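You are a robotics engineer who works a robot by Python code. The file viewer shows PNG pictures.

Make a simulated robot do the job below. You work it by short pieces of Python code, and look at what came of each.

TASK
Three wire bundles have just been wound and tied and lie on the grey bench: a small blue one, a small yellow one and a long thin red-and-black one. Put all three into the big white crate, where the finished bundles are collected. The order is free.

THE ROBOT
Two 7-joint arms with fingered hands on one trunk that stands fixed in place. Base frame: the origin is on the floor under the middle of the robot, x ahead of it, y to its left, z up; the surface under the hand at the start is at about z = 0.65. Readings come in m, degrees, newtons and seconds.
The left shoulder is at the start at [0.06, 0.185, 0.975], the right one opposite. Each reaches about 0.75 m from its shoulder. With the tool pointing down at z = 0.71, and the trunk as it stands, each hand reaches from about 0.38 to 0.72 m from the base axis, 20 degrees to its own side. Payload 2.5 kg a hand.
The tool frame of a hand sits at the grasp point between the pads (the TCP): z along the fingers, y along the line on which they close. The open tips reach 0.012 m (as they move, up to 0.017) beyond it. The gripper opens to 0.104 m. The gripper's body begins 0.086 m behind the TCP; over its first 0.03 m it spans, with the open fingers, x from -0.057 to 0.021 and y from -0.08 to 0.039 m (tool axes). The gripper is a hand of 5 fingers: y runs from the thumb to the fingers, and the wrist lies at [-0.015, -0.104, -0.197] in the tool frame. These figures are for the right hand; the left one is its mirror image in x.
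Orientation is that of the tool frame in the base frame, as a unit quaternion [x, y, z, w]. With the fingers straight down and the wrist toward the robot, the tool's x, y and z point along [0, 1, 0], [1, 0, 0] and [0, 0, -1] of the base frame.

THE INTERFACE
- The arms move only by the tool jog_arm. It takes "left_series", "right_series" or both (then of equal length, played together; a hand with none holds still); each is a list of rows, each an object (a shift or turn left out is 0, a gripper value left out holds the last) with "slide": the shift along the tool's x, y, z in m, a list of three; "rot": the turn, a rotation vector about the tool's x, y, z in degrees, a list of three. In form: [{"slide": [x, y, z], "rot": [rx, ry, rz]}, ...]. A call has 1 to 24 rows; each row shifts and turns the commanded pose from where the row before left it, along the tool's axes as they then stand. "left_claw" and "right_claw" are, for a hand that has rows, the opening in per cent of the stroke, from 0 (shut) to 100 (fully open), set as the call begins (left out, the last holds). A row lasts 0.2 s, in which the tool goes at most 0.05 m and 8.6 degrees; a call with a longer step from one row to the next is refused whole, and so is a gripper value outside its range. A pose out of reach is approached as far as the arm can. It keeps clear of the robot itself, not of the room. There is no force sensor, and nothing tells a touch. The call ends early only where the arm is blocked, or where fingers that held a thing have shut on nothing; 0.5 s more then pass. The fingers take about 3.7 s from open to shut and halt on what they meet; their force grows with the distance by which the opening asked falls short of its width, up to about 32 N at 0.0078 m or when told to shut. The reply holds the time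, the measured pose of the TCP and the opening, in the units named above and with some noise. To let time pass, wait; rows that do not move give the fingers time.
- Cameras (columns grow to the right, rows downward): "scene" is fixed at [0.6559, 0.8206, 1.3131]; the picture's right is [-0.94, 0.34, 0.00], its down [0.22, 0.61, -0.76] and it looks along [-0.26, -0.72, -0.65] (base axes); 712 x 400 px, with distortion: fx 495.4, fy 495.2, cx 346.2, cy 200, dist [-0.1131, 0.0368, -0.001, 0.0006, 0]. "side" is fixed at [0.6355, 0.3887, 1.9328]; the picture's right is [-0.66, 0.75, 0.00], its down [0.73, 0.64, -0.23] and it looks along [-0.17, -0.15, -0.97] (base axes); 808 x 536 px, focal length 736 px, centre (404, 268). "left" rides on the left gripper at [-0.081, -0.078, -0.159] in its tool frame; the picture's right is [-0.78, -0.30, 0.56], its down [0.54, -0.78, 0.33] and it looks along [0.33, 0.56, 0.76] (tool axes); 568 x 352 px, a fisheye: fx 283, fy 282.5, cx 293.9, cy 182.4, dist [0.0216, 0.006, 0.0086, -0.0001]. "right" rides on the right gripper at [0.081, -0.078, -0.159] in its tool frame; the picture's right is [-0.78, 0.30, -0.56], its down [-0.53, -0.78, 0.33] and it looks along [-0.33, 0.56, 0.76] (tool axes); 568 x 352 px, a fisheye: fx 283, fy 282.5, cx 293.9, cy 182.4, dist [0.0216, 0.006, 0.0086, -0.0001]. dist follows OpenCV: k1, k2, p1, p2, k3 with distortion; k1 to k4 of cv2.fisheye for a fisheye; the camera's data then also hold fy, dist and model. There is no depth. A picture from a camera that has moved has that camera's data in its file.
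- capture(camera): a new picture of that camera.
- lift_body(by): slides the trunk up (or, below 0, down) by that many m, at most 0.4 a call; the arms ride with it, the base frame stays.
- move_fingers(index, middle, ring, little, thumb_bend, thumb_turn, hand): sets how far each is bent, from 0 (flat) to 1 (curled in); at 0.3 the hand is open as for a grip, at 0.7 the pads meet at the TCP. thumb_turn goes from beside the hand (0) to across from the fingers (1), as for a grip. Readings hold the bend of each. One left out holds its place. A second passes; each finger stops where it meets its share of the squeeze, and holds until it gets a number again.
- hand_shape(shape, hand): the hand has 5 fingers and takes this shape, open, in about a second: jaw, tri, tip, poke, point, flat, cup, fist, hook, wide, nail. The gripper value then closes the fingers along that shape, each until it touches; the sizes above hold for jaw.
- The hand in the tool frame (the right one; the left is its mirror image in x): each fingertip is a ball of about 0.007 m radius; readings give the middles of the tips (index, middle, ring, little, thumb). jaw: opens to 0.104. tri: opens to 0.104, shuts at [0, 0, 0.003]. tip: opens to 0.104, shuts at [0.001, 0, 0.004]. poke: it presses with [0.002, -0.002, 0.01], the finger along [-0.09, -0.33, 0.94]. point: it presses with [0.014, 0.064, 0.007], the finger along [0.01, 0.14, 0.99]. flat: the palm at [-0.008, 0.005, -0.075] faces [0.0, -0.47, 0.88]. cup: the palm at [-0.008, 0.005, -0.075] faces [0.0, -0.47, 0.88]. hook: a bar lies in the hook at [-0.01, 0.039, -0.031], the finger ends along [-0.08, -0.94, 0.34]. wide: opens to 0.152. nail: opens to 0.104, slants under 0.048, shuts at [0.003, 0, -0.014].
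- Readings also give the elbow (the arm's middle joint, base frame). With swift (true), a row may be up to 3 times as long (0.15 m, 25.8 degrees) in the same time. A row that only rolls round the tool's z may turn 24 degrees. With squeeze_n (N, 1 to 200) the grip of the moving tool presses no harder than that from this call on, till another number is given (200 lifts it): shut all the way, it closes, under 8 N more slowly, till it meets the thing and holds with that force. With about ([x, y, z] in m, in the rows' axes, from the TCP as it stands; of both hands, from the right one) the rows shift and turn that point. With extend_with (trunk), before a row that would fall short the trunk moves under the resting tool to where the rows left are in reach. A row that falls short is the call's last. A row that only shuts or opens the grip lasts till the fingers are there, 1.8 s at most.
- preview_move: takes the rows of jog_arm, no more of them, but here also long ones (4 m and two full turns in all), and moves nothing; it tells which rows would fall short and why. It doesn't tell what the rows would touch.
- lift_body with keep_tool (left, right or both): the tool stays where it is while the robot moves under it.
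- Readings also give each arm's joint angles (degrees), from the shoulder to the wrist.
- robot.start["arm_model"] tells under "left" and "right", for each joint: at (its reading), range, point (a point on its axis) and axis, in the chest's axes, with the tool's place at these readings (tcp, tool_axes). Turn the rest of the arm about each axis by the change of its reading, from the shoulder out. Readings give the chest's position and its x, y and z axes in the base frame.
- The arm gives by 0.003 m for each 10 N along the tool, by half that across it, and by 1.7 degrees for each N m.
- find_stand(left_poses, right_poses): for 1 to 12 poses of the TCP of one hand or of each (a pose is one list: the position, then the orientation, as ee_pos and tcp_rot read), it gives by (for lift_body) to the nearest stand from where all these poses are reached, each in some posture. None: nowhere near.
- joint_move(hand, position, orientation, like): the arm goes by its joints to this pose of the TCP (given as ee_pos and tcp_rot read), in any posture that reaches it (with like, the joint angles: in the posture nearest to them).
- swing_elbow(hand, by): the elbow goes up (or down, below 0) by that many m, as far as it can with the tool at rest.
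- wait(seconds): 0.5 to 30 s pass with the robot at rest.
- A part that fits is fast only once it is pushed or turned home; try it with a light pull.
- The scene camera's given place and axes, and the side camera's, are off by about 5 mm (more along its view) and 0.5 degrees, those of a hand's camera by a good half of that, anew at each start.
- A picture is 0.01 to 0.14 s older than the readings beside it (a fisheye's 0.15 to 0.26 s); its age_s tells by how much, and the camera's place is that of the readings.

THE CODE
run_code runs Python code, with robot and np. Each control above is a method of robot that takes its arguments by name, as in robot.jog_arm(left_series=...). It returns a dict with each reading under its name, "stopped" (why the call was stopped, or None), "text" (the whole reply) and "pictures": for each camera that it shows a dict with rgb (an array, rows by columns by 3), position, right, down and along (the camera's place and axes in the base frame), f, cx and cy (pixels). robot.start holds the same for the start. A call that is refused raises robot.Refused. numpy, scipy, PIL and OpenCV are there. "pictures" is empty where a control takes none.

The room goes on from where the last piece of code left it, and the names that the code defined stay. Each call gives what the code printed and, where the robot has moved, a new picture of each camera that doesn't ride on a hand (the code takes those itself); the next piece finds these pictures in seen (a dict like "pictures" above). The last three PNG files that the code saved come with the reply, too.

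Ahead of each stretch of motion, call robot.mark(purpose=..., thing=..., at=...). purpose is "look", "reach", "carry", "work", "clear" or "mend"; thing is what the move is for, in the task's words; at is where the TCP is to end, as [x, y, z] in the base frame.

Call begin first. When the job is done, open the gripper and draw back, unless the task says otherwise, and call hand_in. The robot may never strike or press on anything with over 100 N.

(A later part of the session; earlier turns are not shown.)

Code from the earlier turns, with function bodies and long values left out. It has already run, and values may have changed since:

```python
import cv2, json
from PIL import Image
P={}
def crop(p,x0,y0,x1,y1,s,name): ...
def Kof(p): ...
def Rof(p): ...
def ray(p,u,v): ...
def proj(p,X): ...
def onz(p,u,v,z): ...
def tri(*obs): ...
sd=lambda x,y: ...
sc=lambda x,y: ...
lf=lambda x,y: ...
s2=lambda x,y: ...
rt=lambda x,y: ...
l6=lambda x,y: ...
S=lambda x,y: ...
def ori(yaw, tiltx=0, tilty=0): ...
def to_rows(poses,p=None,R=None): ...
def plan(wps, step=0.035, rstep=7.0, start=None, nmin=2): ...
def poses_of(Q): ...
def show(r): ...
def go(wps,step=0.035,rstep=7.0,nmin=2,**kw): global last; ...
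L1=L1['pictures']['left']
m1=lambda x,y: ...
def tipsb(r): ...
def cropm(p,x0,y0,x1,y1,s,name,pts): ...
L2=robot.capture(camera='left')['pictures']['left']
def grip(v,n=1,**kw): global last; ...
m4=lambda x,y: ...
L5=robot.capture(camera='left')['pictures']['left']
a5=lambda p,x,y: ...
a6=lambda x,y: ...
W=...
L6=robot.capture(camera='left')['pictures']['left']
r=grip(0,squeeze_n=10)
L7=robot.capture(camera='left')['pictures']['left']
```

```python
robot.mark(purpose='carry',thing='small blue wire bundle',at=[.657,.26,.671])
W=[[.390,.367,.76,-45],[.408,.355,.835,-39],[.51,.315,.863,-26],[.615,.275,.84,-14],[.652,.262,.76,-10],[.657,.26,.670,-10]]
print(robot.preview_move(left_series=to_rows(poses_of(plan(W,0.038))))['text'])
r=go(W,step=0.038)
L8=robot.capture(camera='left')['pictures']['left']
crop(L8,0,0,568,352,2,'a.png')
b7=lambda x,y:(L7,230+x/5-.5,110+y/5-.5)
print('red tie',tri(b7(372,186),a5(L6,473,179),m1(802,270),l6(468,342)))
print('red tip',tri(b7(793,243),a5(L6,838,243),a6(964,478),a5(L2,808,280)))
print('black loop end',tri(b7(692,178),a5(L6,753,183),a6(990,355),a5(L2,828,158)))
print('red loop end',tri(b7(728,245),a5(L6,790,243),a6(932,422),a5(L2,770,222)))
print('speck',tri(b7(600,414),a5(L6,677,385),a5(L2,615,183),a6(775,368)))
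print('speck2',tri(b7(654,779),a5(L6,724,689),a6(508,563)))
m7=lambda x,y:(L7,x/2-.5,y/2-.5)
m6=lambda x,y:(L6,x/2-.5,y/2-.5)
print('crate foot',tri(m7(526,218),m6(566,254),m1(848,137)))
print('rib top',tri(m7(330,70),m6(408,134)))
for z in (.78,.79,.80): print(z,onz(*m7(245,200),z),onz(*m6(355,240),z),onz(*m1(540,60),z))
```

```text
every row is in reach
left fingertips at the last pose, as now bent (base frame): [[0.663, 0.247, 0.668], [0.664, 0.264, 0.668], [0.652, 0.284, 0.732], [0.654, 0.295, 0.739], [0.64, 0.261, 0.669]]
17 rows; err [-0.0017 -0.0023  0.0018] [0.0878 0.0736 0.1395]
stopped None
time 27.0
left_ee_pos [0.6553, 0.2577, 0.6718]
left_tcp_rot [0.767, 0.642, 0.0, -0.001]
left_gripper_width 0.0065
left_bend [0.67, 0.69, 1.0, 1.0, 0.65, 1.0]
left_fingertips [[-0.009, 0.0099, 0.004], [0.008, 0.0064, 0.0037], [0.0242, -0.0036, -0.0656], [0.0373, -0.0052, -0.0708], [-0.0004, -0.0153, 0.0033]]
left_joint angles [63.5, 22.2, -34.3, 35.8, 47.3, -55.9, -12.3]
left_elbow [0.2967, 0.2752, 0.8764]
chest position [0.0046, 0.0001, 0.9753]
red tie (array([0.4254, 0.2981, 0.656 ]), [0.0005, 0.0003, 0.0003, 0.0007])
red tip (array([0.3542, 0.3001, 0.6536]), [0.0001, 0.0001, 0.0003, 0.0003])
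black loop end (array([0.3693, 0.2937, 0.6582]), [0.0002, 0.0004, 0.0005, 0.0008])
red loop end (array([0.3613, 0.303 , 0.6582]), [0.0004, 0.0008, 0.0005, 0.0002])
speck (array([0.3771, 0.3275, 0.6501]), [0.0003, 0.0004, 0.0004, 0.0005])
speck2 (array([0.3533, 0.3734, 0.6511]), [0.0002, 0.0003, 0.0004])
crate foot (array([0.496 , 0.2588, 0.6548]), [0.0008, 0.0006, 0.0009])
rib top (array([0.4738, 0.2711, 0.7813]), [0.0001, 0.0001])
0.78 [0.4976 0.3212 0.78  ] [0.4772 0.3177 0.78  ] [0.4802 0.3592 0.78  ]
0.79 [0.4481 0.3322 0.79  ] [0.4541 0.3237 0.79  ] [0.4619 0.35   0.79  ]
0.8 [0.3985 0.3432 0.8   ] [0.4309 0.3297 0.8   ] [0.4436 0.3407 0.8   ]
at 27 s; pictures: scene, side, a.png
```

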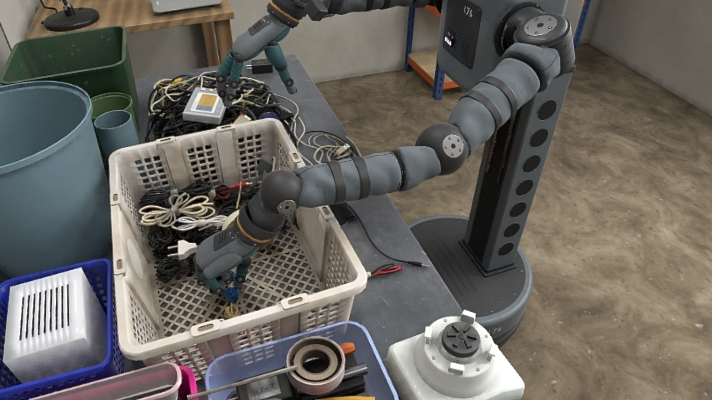

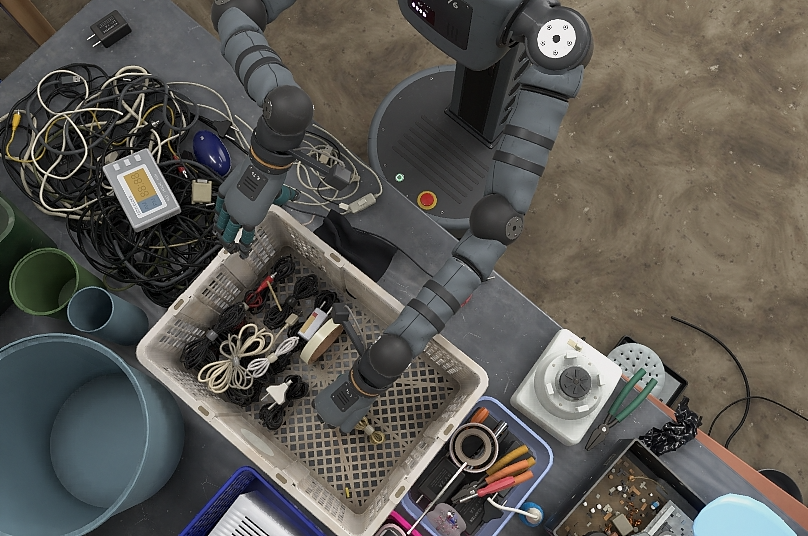

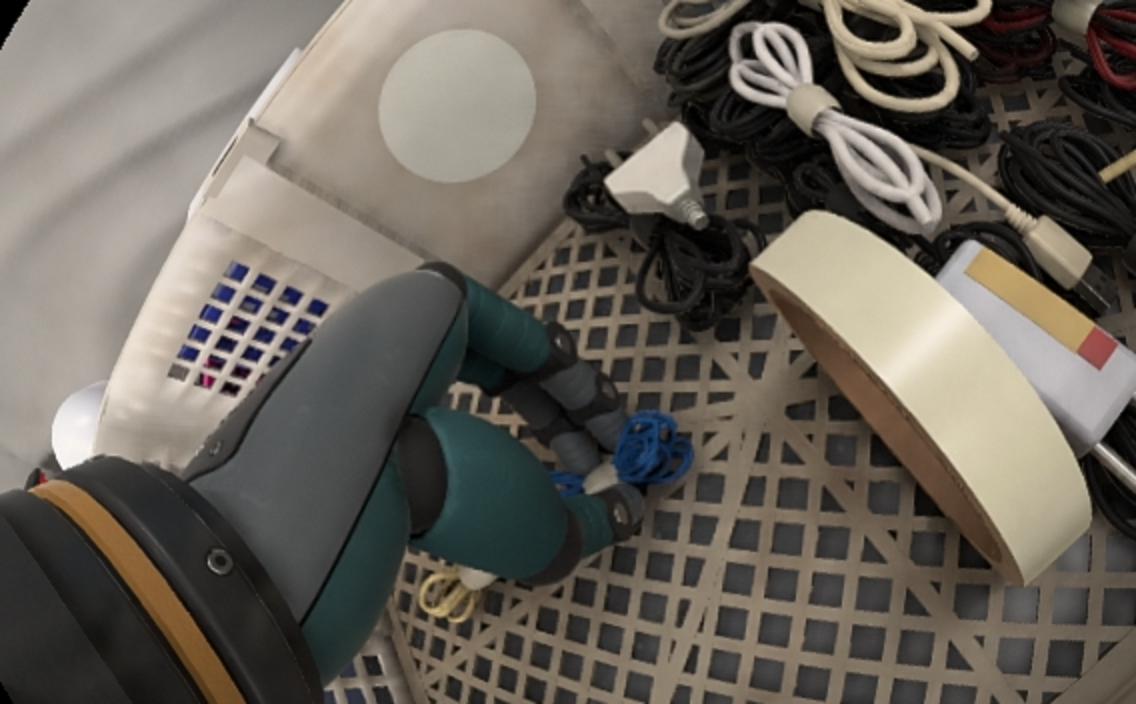

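```python
robot.mark(purpose='clear',thing='small blue wire bundle',at=[.62,.27,.835])
r=grip(36)
L9=robot.capture(camera='left')['pictures']['left']
crop(L9,0,0,568,352,2,'a.png')
W=[[.652,.262,.74,-10],[.615,.27,.835,-22],[.51,.285,.862,-50,0,2],[.405,.297,.835,-74,0,6],[.392,.299,.765,-86,0,8],[.410,.300,.70,-88,0,8]]
Q=plan(W,0.04,7.5); print(len(Q))
print(robot.preview_move(left_series=to_rows(poses_of(np.r_[Q,[[.423,.3,.661,-88,0,8]]])))['text'])
```

```text
stopped None
time 28.7
left_ee_pos [0.655, 0.2575, 0.6713]
left_tcp_rot [0.767, 0.642, 0.0, -0.001]
left_gripper_width 0.036
left_bend [0.56, 0.56, 0.96, 0.97, 0.57, 1.0]
left_fingertips [[-0.0091, 0.0249, 0.0044], [0.008, 0.0263, 0.0044], [0.0253, -0.0072, -0.0566], [0.0366, -0.0078, -0.0625], [0.0, -0.0271, 0.0032]]
left_joint angles [63.5, 22.3, -34.3, 35.9, 47.3, -55.9, -12.2]
left_elbow [0.2943, 0.2774, 0.8759]
chest position [0.0046, 0.0001, 0.9753]
17
every row is in reach
left fingertips at the last pose, as now bent (base frame): [[0.413, 0.273, 0.658], [0.43, 0.272, 0.66], [0.437, 0.305, 0.723], [0.448, 0.307, 0.73], [0.42, 0.325, 0.66]]
at 29 s; pictures: scene, side, a.png
```

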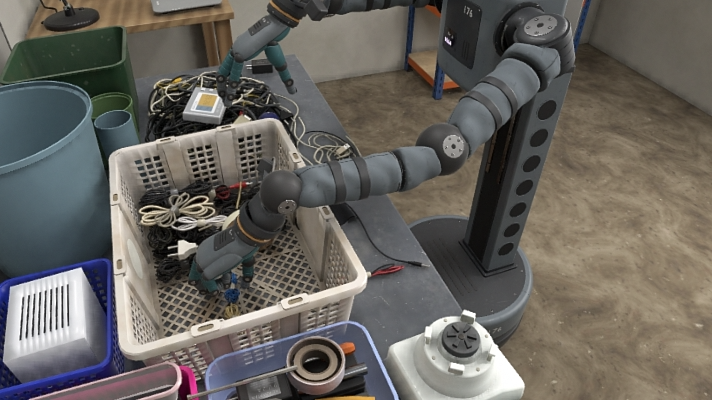

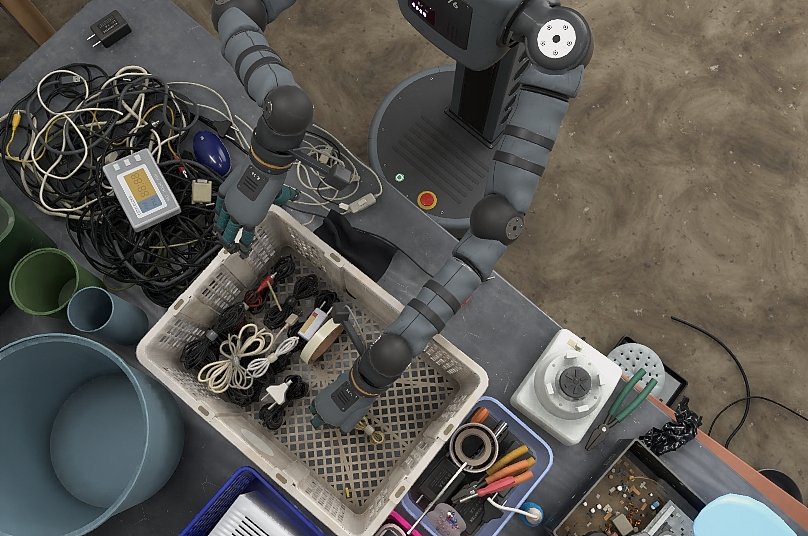

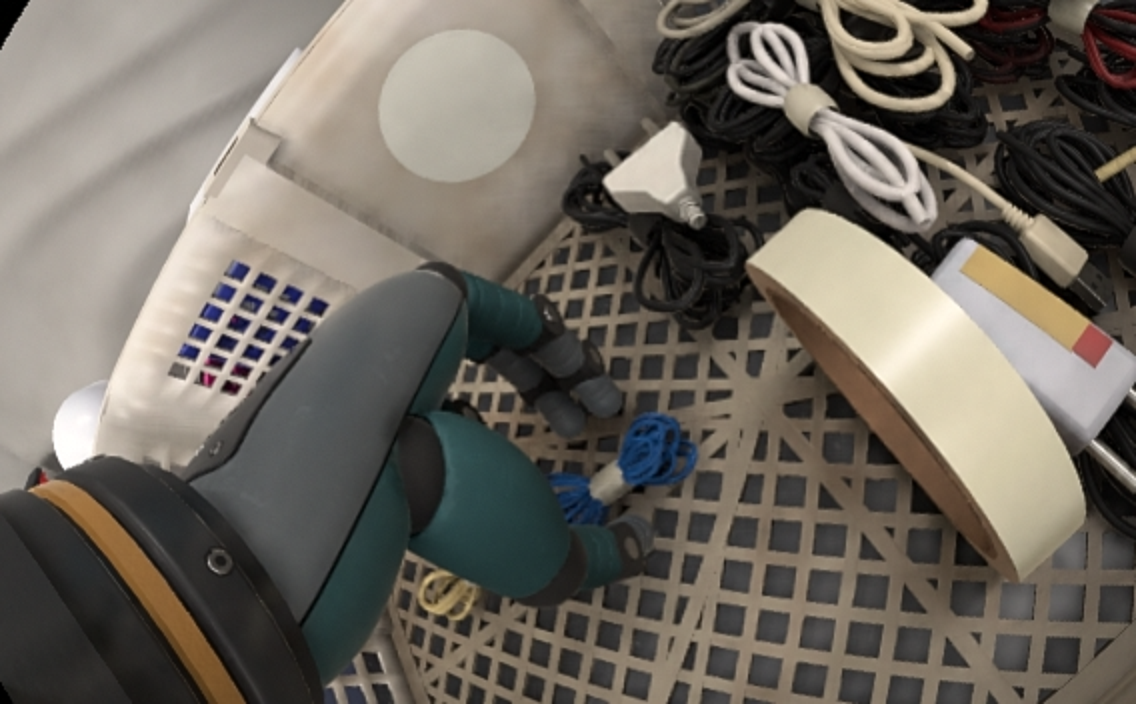

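```python
robot.mark(purpose='reach',thing='long thin red-and-black wire bundle',at=[.42,.298,.662])
W[-1]=[.406,.300,.695,-88,0,8]
r=go(W,0.04,7.5)
L10=robot.capture(camera='left')['pictures']['left']
crop(L10,0,0,568,352,2,'a.png')
s=robot.capture(camera='side')['pictures']['side']; crop(s,390,240,580,410,5,'b.png')
s=robot.capture(camera='scene')['pictures']['scene']; crop(s,290,160,480,330,5,'c.png')
```

```text
17 rows; err [-0.0028 -0.0006  0.0016] [-0.0086 -0.197  -0.1842]
stopped None
time 33.2
left_ee_pos [0.4032, 0.2994, 0.6966]
left_tcp_rot [0.997, 0.019, 0.068, -0.001]
left_gripper_width 0.036
left_bend [0.56, 0.56, 0.95, 0.96, 0.57, 1.0]
left_fingertips [[-0.0091, 0.0249, 0.0044], [0.008, 0.0263, 0.0044], [0.0252, -0.0068, -0.0563], [0.036, -0.0073, -0.0613], [0.0, -0.0271, 0.0032]]
left_joint angles [21.6, 55.8, -8.0, 90.5, 93.1, -91.6, -80.1]
left_elbow [0.1365, 0.4079, 0.8406]
chest position [0.0031, 0.0024, 0.9771]
at 33 s; pictures: scene, side, a.png, b.png, c.png
```

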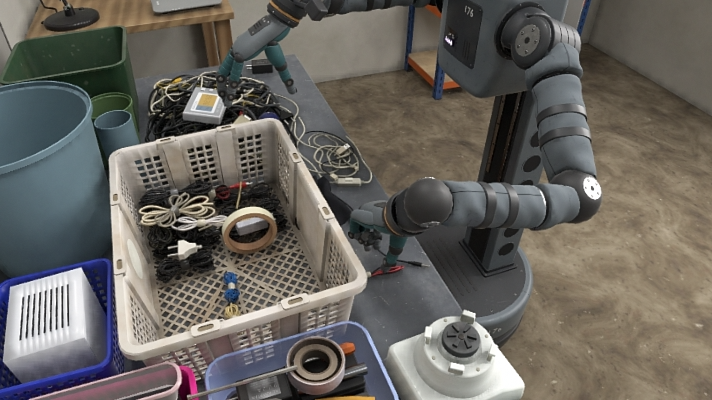

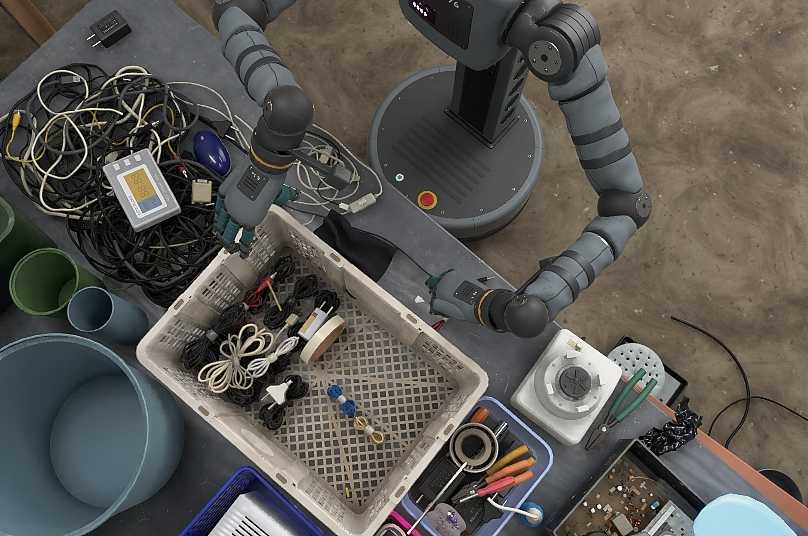

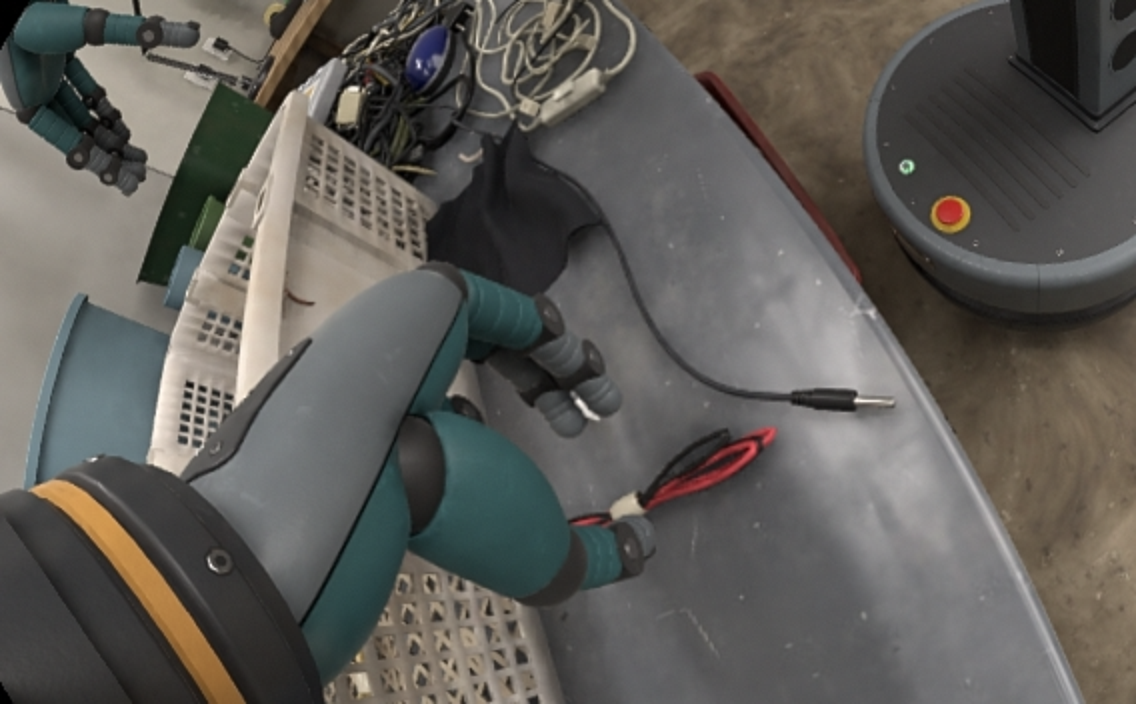

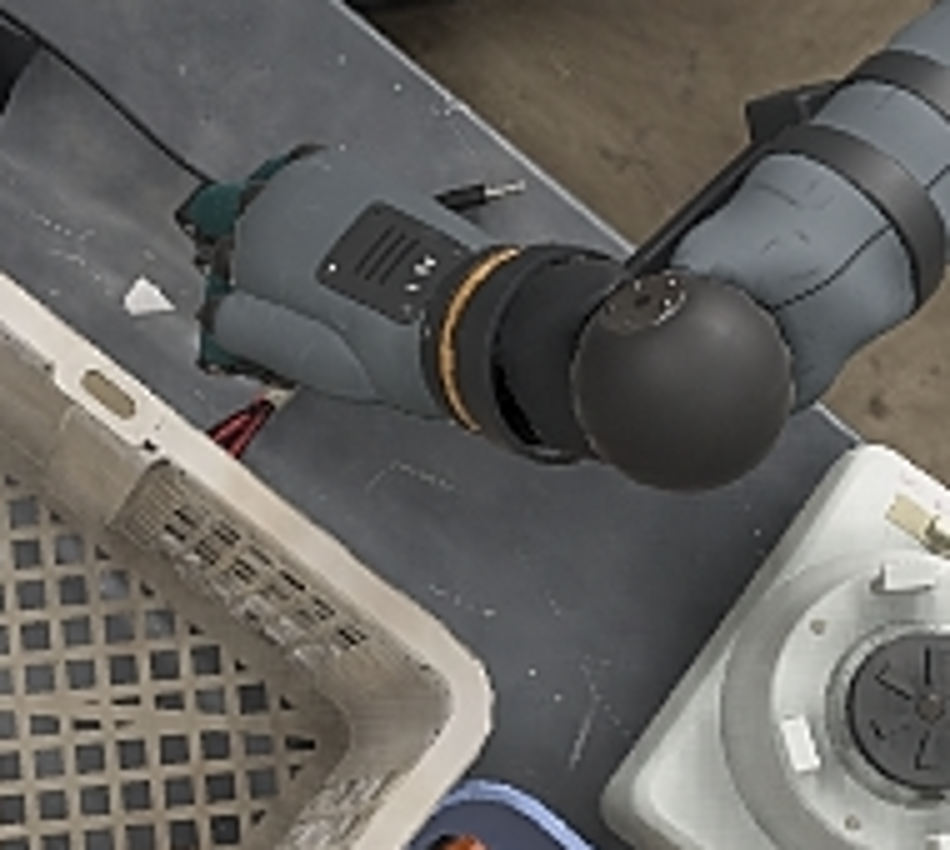

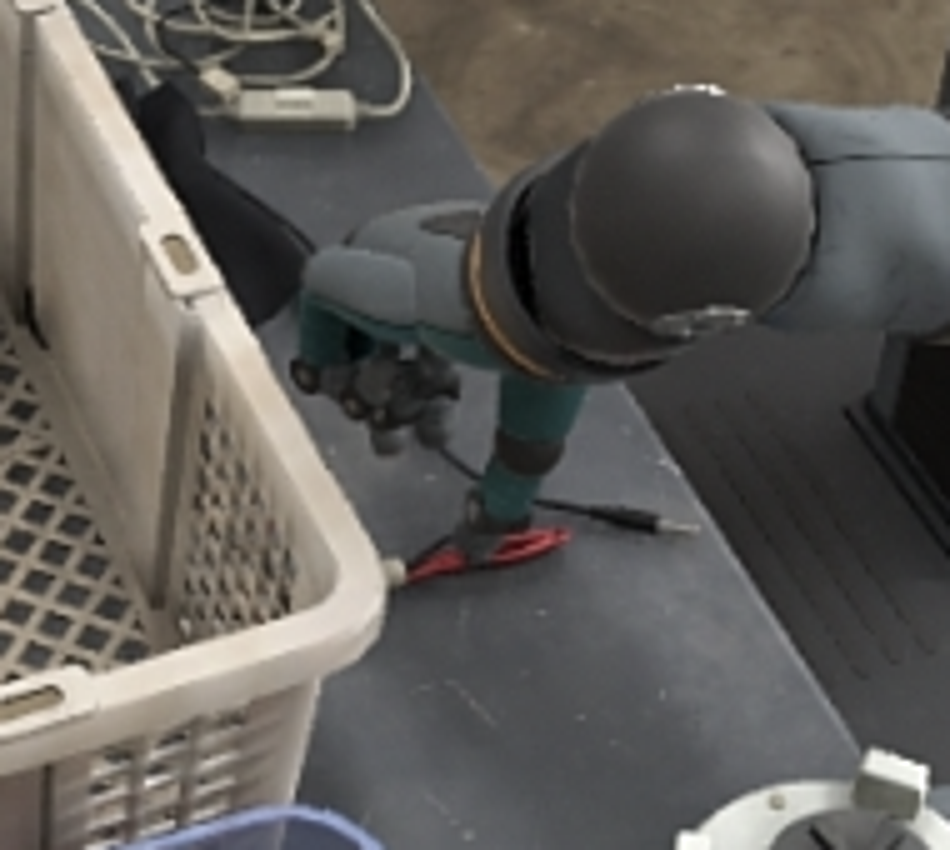

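```python
m10=lambda x,y:(L10,x/2-.5,y/2-.5)
print(onz(*m10(627,507),.656),onz(*m10(775,430),.6536), tri(m10(895,403),a6(884,792),m7(891,379),l6(672,757)))
r=go([[.424,.299,.6615,-88,0,7]],step=0.016)
L11=robot.capture(camera='left')['pictures']['left']
assert r['stopped'] is None
r=grip(0,squeeze_n=8)
L12=robot.capture(camera='left')['pictures']['left']
crop(L11,230,130,420,310,5,'a.png');crop(L12,230,130,420,310,5,'b.png')
```

```text
[0.4224 0.3006 0.656 ] [0.353  0.3035 0.6536] (array([0.3121, 0.316 , 0.6521]), [0.0022, 0.0001, 0.0009, 0.0014])
4 rows; err [-0.0025 -0.0013  0.001 ] [-0.1267  0.1077  0.0405]
stopped None
time 34.4
left_ee_pos [0.4215, 0.2977, 0.6625]
left_tcp_rot [0.998, 0.017, 0.062, 0.0]
left_gripper_width 0.036
left_bend [0.56, 0.56, 0.95, 0.96, 0.57, 1.0]
left_fingertips [[-0.0091, 0.0249, 0.0044], [0.008, 0.0263, 0.0044], [0.0252, -0.0068, -0.0563], [0.036, -0.0073, -0.0613], [0.0, -0.0271, 0.0032]]
left_joint angles [25.6, 51.1, -12.8, 82.0, 89.0, -90.5, -85.1]
left_elbow [0.1506, 0.3931, 0.8283]
chest position [0.0032, 0.0023, 0.9771]
stopped None
time 36.5
left_ee_pos [0.4214, 0.2978, 0.6628]
left_tcp_rot [0.998, 0.018, 0.062, 0.0]
left_gripper_width 0.0035
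left_bend [0.67, 0.68, 0.99, 1.0, 0.69, 1.0]
left_fingertips [[-0.0085, 0.009, 0.004], [0.0093, 0.0091, 0.0035], [0.0249, -0.0069, -0.0615], [0.0359, -0.0082, -0.0653], [-0.0002, -0.01, 0.0027]]
left_joint angles [25.6, 51.1, -12.7, 82.1, 89.0, -90.5, -85.0]
left_elbow [0.1506, 0.3931, 0.8283]
chest position [0.0031, 0.0022, 0.9771]
at 36 s; pictures: scene, side, a.png, b.png
```

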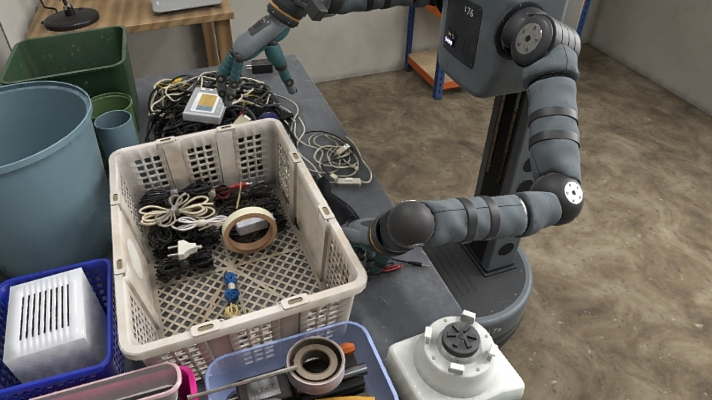

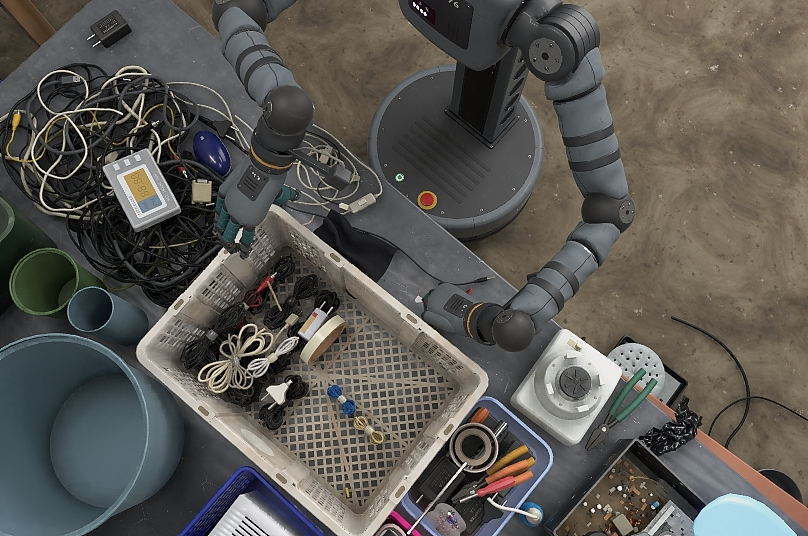

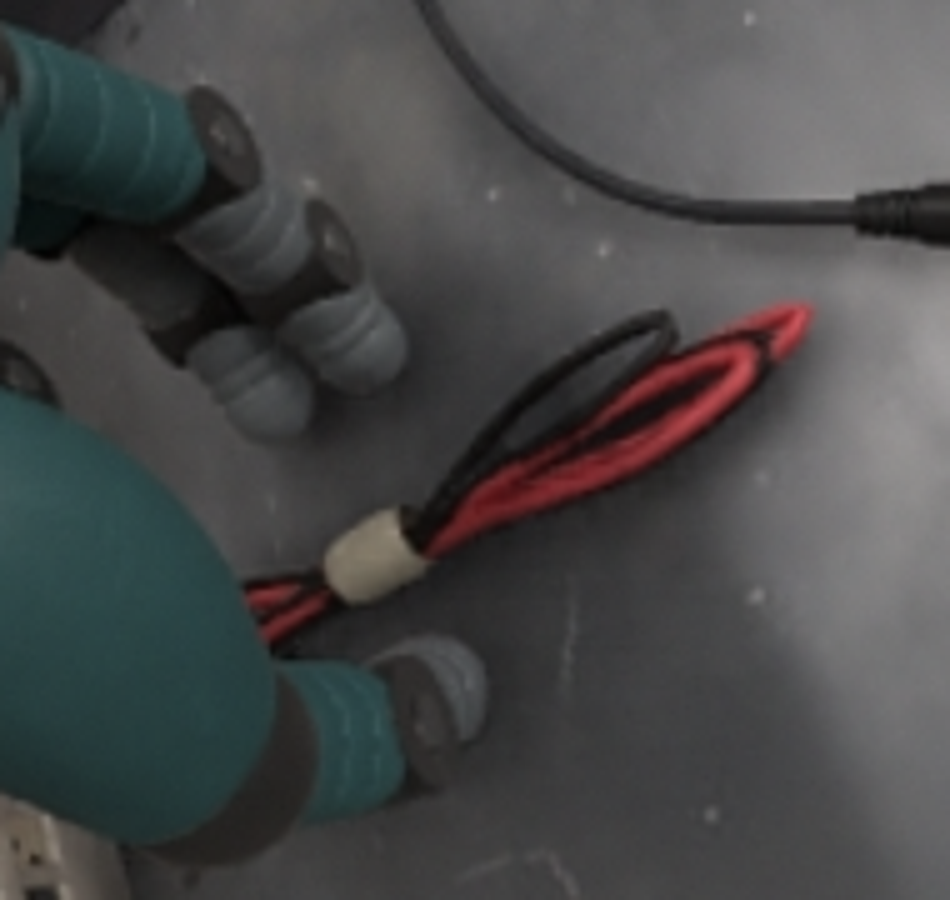

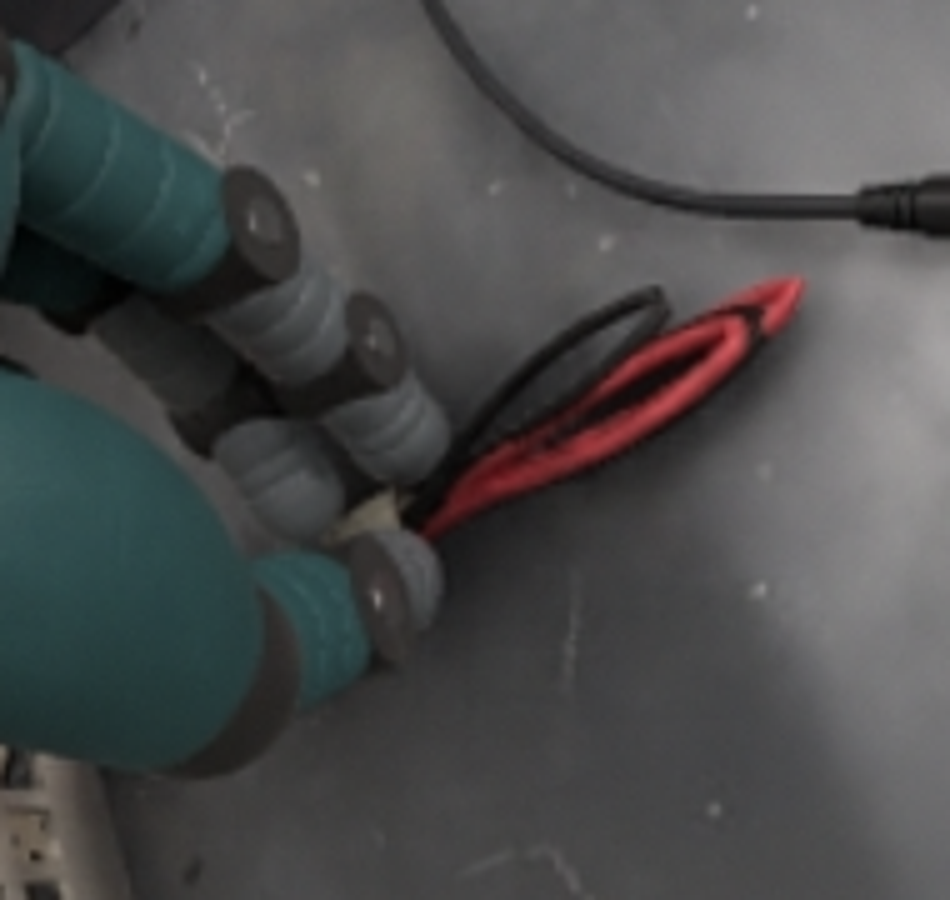

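```python
robot.mark(purpose='carry',thing='long thin red-and-black wire bundle',at=[.605,.30,.672])
r=go([[.417,.299,.682,-88,0,7]],step=0.009)
L13=robot.capture(camera='left')['pictures']['left']
crop(L13,230,130,420,310,5,'a.png')
```

```text
4 rows; err [-0.0007 -0.0006  0.0026] [-0.1267  0.1077  0.0405]
stopped None
time 37.7
left_ee_pos [0.4163, 0.2984, 0.6846]
left_tcp_rot [0.998, 0.017, 0.062, 0.0]
left_gripper_width 0.0039
left_bend [0.68, 0.68, 1.0, 1.0, 0.69, 1.0]
left_fingertips [[-0.0085, 0.009, 0.004], [0.0093, 0.0091, 0.0035], [0.0245, -0.0051, -0.0657], [0.037, -0.0057, -0.0706], [0.0013, -0.0093, 0.0025]]
left_joint angles [24.9, 53.3, -11.0, 86.0, 90.9, -92.0, -81.9]
left_elbow [0.1498, 0.4003, 0.8344]
chest position [0.0031, 0.0024, 0.9771]
at 38 s; pictures: scene, side, a.png
```

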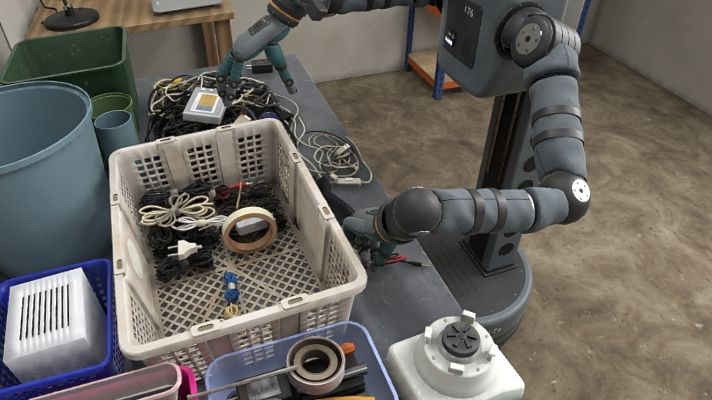

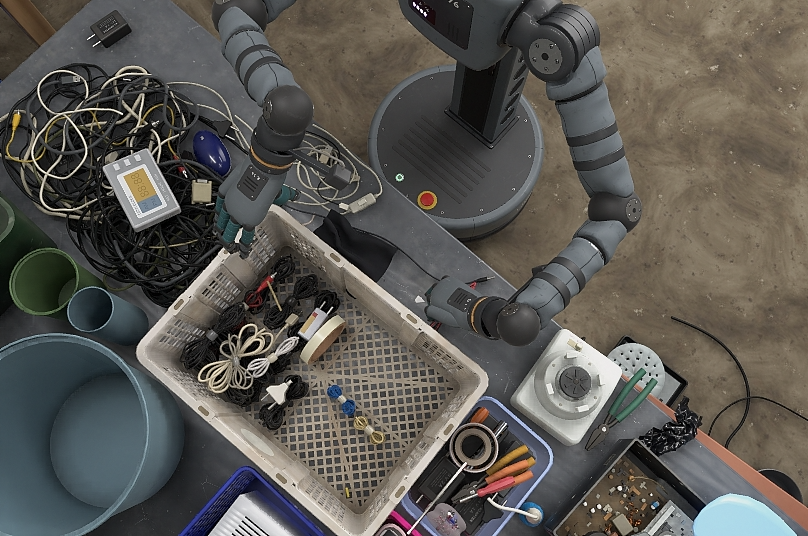

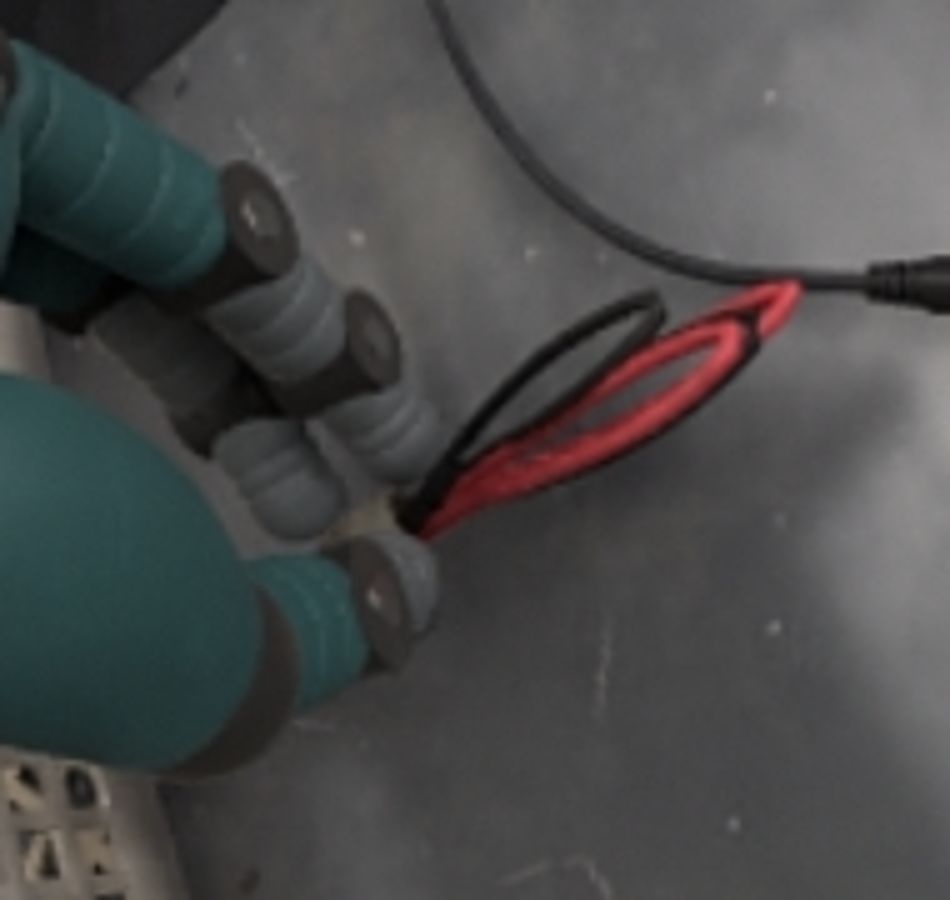

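```python
W=[[.390,.299,.76,-80,0,7],[.405,.299,.835,-62,0,7],[.51,.30,.86,-34,0,6],[.60,.30,.835,-12,0,5],[.620,.301,.76,-5,0,4],[.621,.301,.673,-5,0,4]]
Q=plan(W,0.036,7.0); print(len(Q))
print(np.array([q[:3]+ori(*q[3:]).apply([.073,0,.015]) for q in Q]))
t=robot.preview_move(left_series=to_rows(poses_of(Q)))['text']; print(t)
assert t.startswith('every row')
r=go(W,0.036,7.0)
L14=robot.capture(camera='left')['pictures']['left']
crop(L14,0,0,568,352,2,'a.png')
```

```text
19
[[0.4832 0.3028 0.6911]
 [0.4695 0.3066 0.7225]
 [0.4631 0.3123 0.756 ]
 [0.4643 0.3199 0.7897]
 [0.4675 0.328  0.8165]
 [0.4722 0.3358 0.8315]
 [0.4856 0.3432 0.8404]
 [0.5067 0.3501 0.8472]
 [0.5305 0.3563 0.8515]
 [0.552  0.3616 0.8527]
 [0.572  0.3659 0.8499]
 [0.5924 0.3694 0.8432]
 [0.6111 0.3719 0.8317]
 [0.6213 0.3735 0.8045]
 [0.6253 0.3744 0.7707]
 [0.6267 0.3746 0.7365]
 [0.6272 0.3746 0.7024]
 [0.6274 0.3746 0.6768]
 [0.6274 0.3746 0.6631]]
every row is in reach
left fingertips at the last pose, as now bent (base frame): [[0.627, 0.29, 0.671], [0.629, 0.307, 0.672], [0.616, 0.32, 0.742], [0.616, 0.331, 0.748], [0.609, 0.301, 0.672]]
19 rows; err [-0.0005 -0.0028  0.0005] [0.0982 0.1328 0.0318]
stopped None
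time 42.0
left_ee_pos [0.6205, 0.2982, 0.6735]
left_tcp_rot [0.737, 0.675, 0.026, -0.025]
left_gripper_width 0.0039
left_bend [0.68, 0.69, 1.0, 1.0, 0.69, 1.0]
left_fingertips [[-0.0085, 0.009, 0.004], [0.0098, 0.0092, 0.0029], [0.0251, -0.0036, -0.0657], [0.037, -0.0057, -0.0706], [-0.0004, -0.0107, 0.0031]]
left_joint angles [53.4, 32.4, -33.0, 57.8, 41.1, -61.8, 0.4]
left_elbow [0.2592, 0.3185, 0.8498]
chest position [0.0057, 0.0017, 0.9763]
at 42 s; pictures: scene, side, a.png
```

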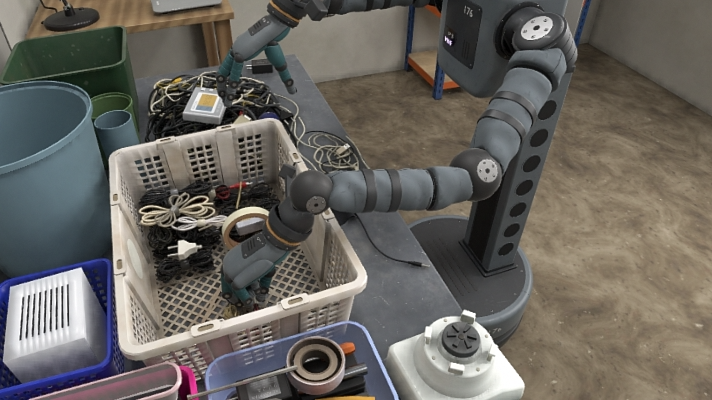

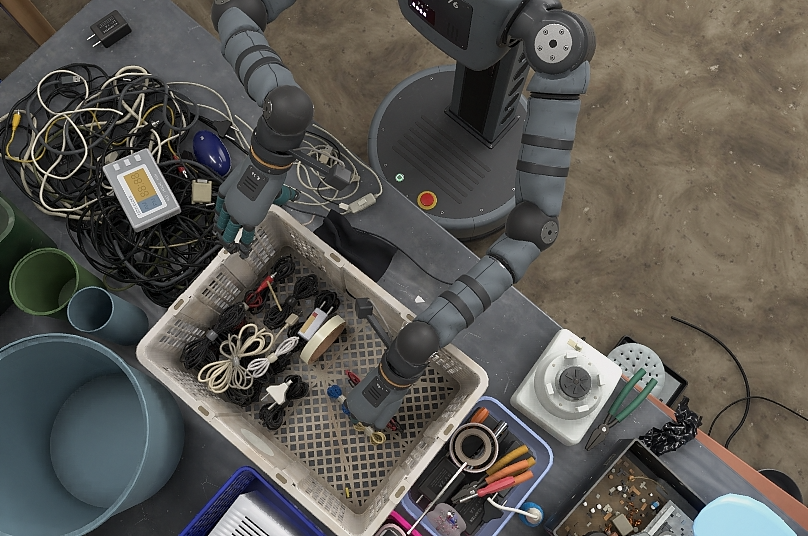

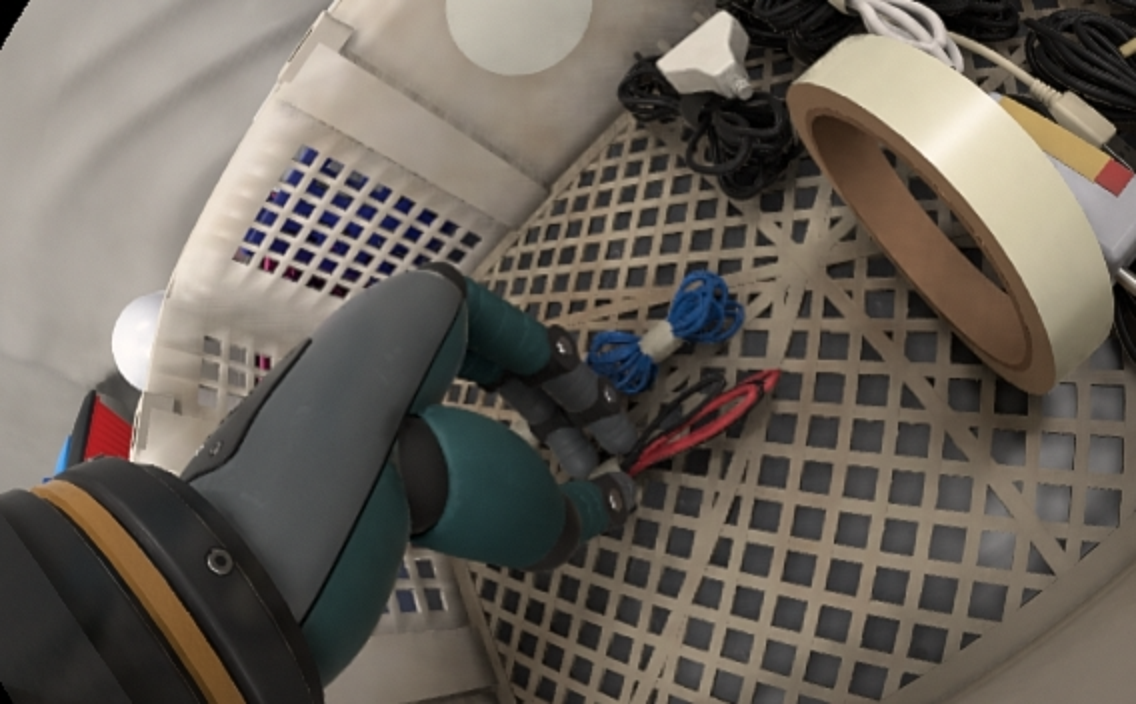

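```python
robot.mark(purpose='clear',thing='long thin red-and-black wire bundle',at=[.42,.34,.89])
r=grip(20)
r=go([[.617,.301,.76,-5,0,3],[.575,.31,.855,-4,0,1],[.42,.34,.89,0,0,0]],0.042,left_claw=100)
s=robot.capture(camera='side')['pictures']['side']; crop(s,280,310,500,500,5,'a.png')
s2_=robot.capture(camera='scene')['pictures']['scene']; crop(s2_,100,170,380,370,4,'b.png')
d=np.abs(cv2.GaussianBlur(s['rgb'],(3,3),0).astype(int)-cv2.GaussianBlur(P['side']['rgb'],(3,3),0).astype(int)).max(2)
Image.fromarray(np.clip(d*4,0,255).astype(np.uint8)).save('c.png')
```

```text
stopped None
time 43.5
left_ee_pos [0.6181, 0.3005, 0.6739]
left_tcp_rot [0.737, 0.675, 0.026, -0.025]
left_gripper_width 0.0202
left_bend [0.62, 0.62, 0.96, 0.97, 0.63, 1.0]
left_fingertips [[-0.0082, 0.0171, 0.0042], [0.008, 0.0182, 0.0035], [0.0259, -0.0068, -0.0561], [0.0361, -0.0091, -0.0627], [-0.0008, -0.0178, 0.0032]]
left_joint angles [53.4, 32.4, -33.0, 57.6, 41.1, -61.7, 0.2]
left_elbow [0.2592, 0.3185, 0.8498]
chest position [0.0056, 0.0017, 0.9763]
10 rows; err [-0.003  -0.002   0.0017] [-0.081  -0.2431  0.1621]
stopped None
time 46.5
left_ee_pos [0.417, 0.338, 0.8917]
left_tcp_rot [0.708, 0.706, -0.001, 0.002]
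left_gripper_width 0.0978
left_bend [0.31, 0.3, 0.95, 0.96, 0.34, 0.97]
left_fingertips [[-0.0075, 0.0556, 0.004], [0.008, 0.0586, 0.0037], [0.0244, -0.0077, -0.055], [0.0361, -0.008, -0.0625], [-0.0003, -0.0584, 0.0029]]
left_joint angles [43.6, 72.1, -7.1, 113.8, 73.5, -96.6, 24.9]
left_elbow [0.1331, 0.4407, 0.9247]
chest position [0.0032, 0.0018, 0.9755]
at 47 s; pictures: scene, side, a.png, b.png, c.png
```

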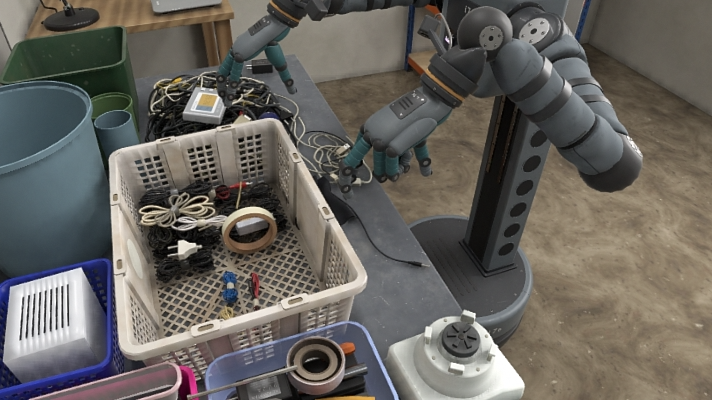

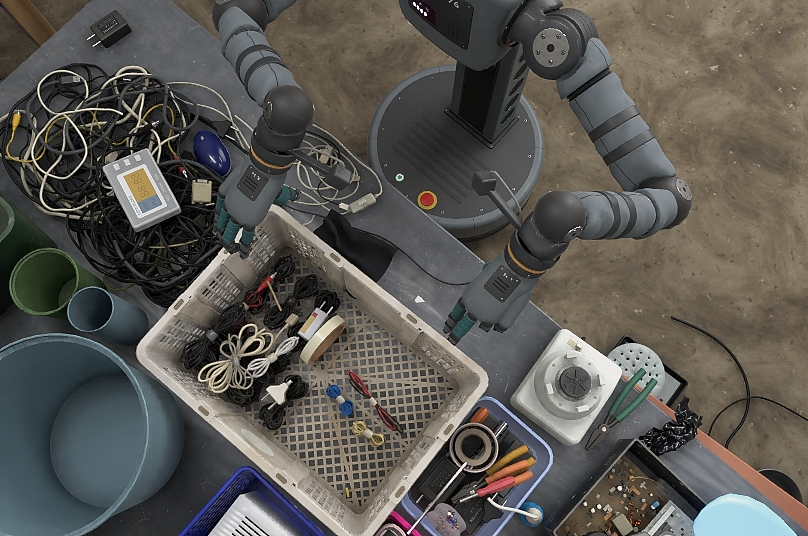

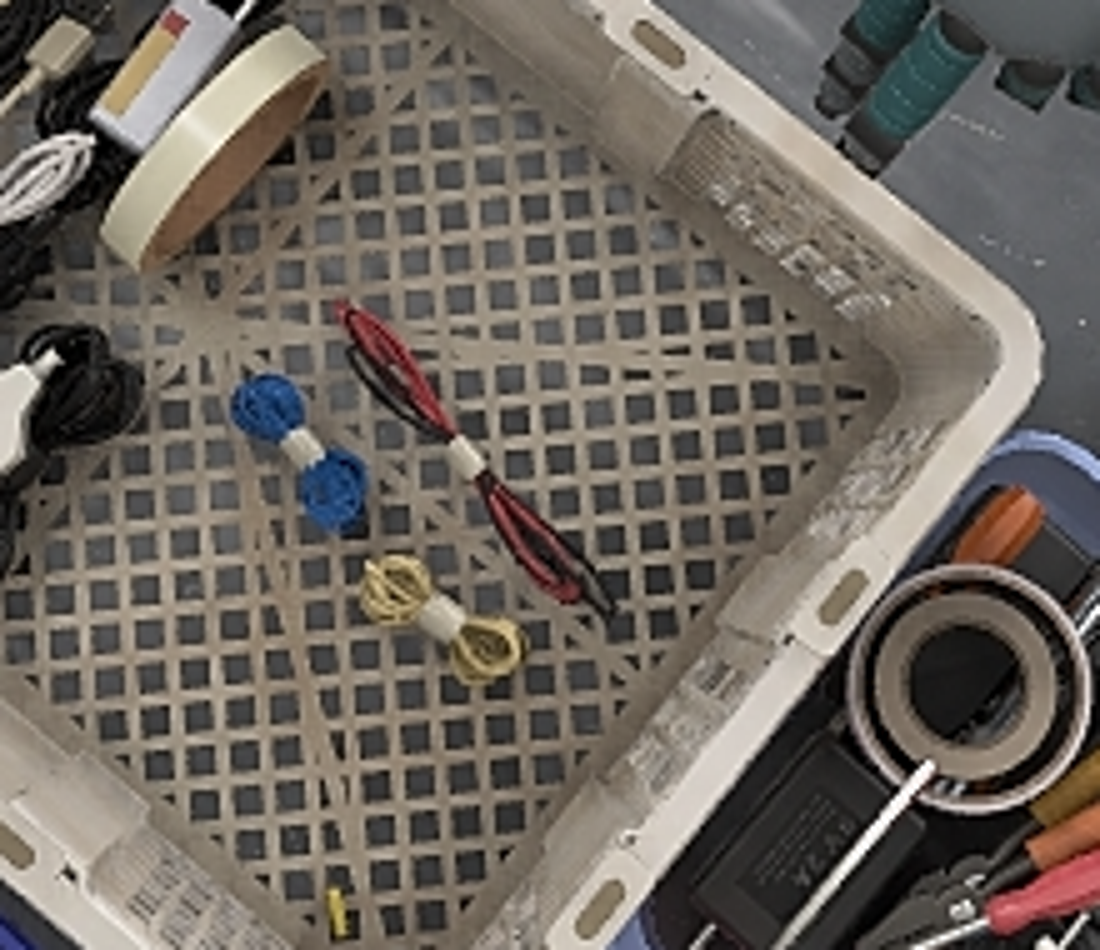

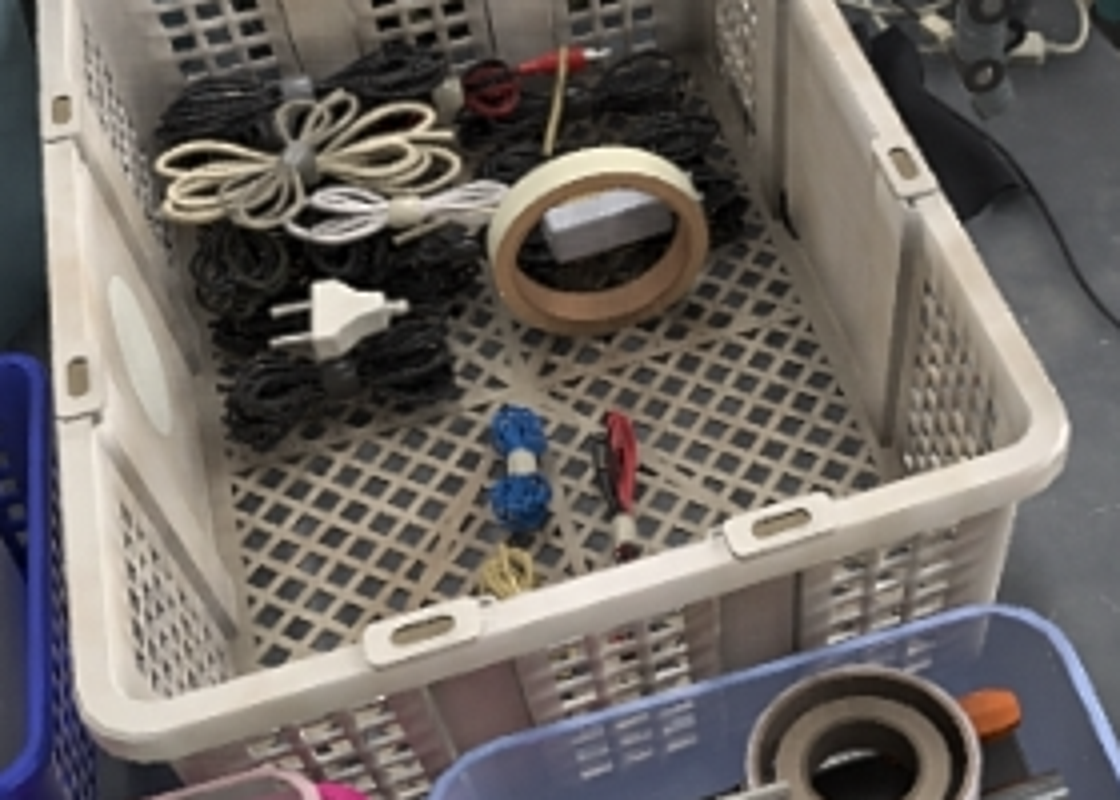

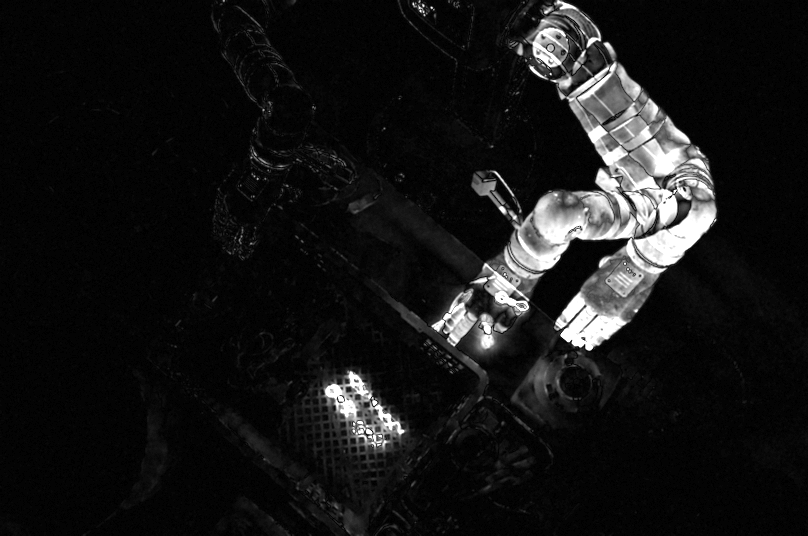

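Request:
hand_in()

```text
Handed in.
```

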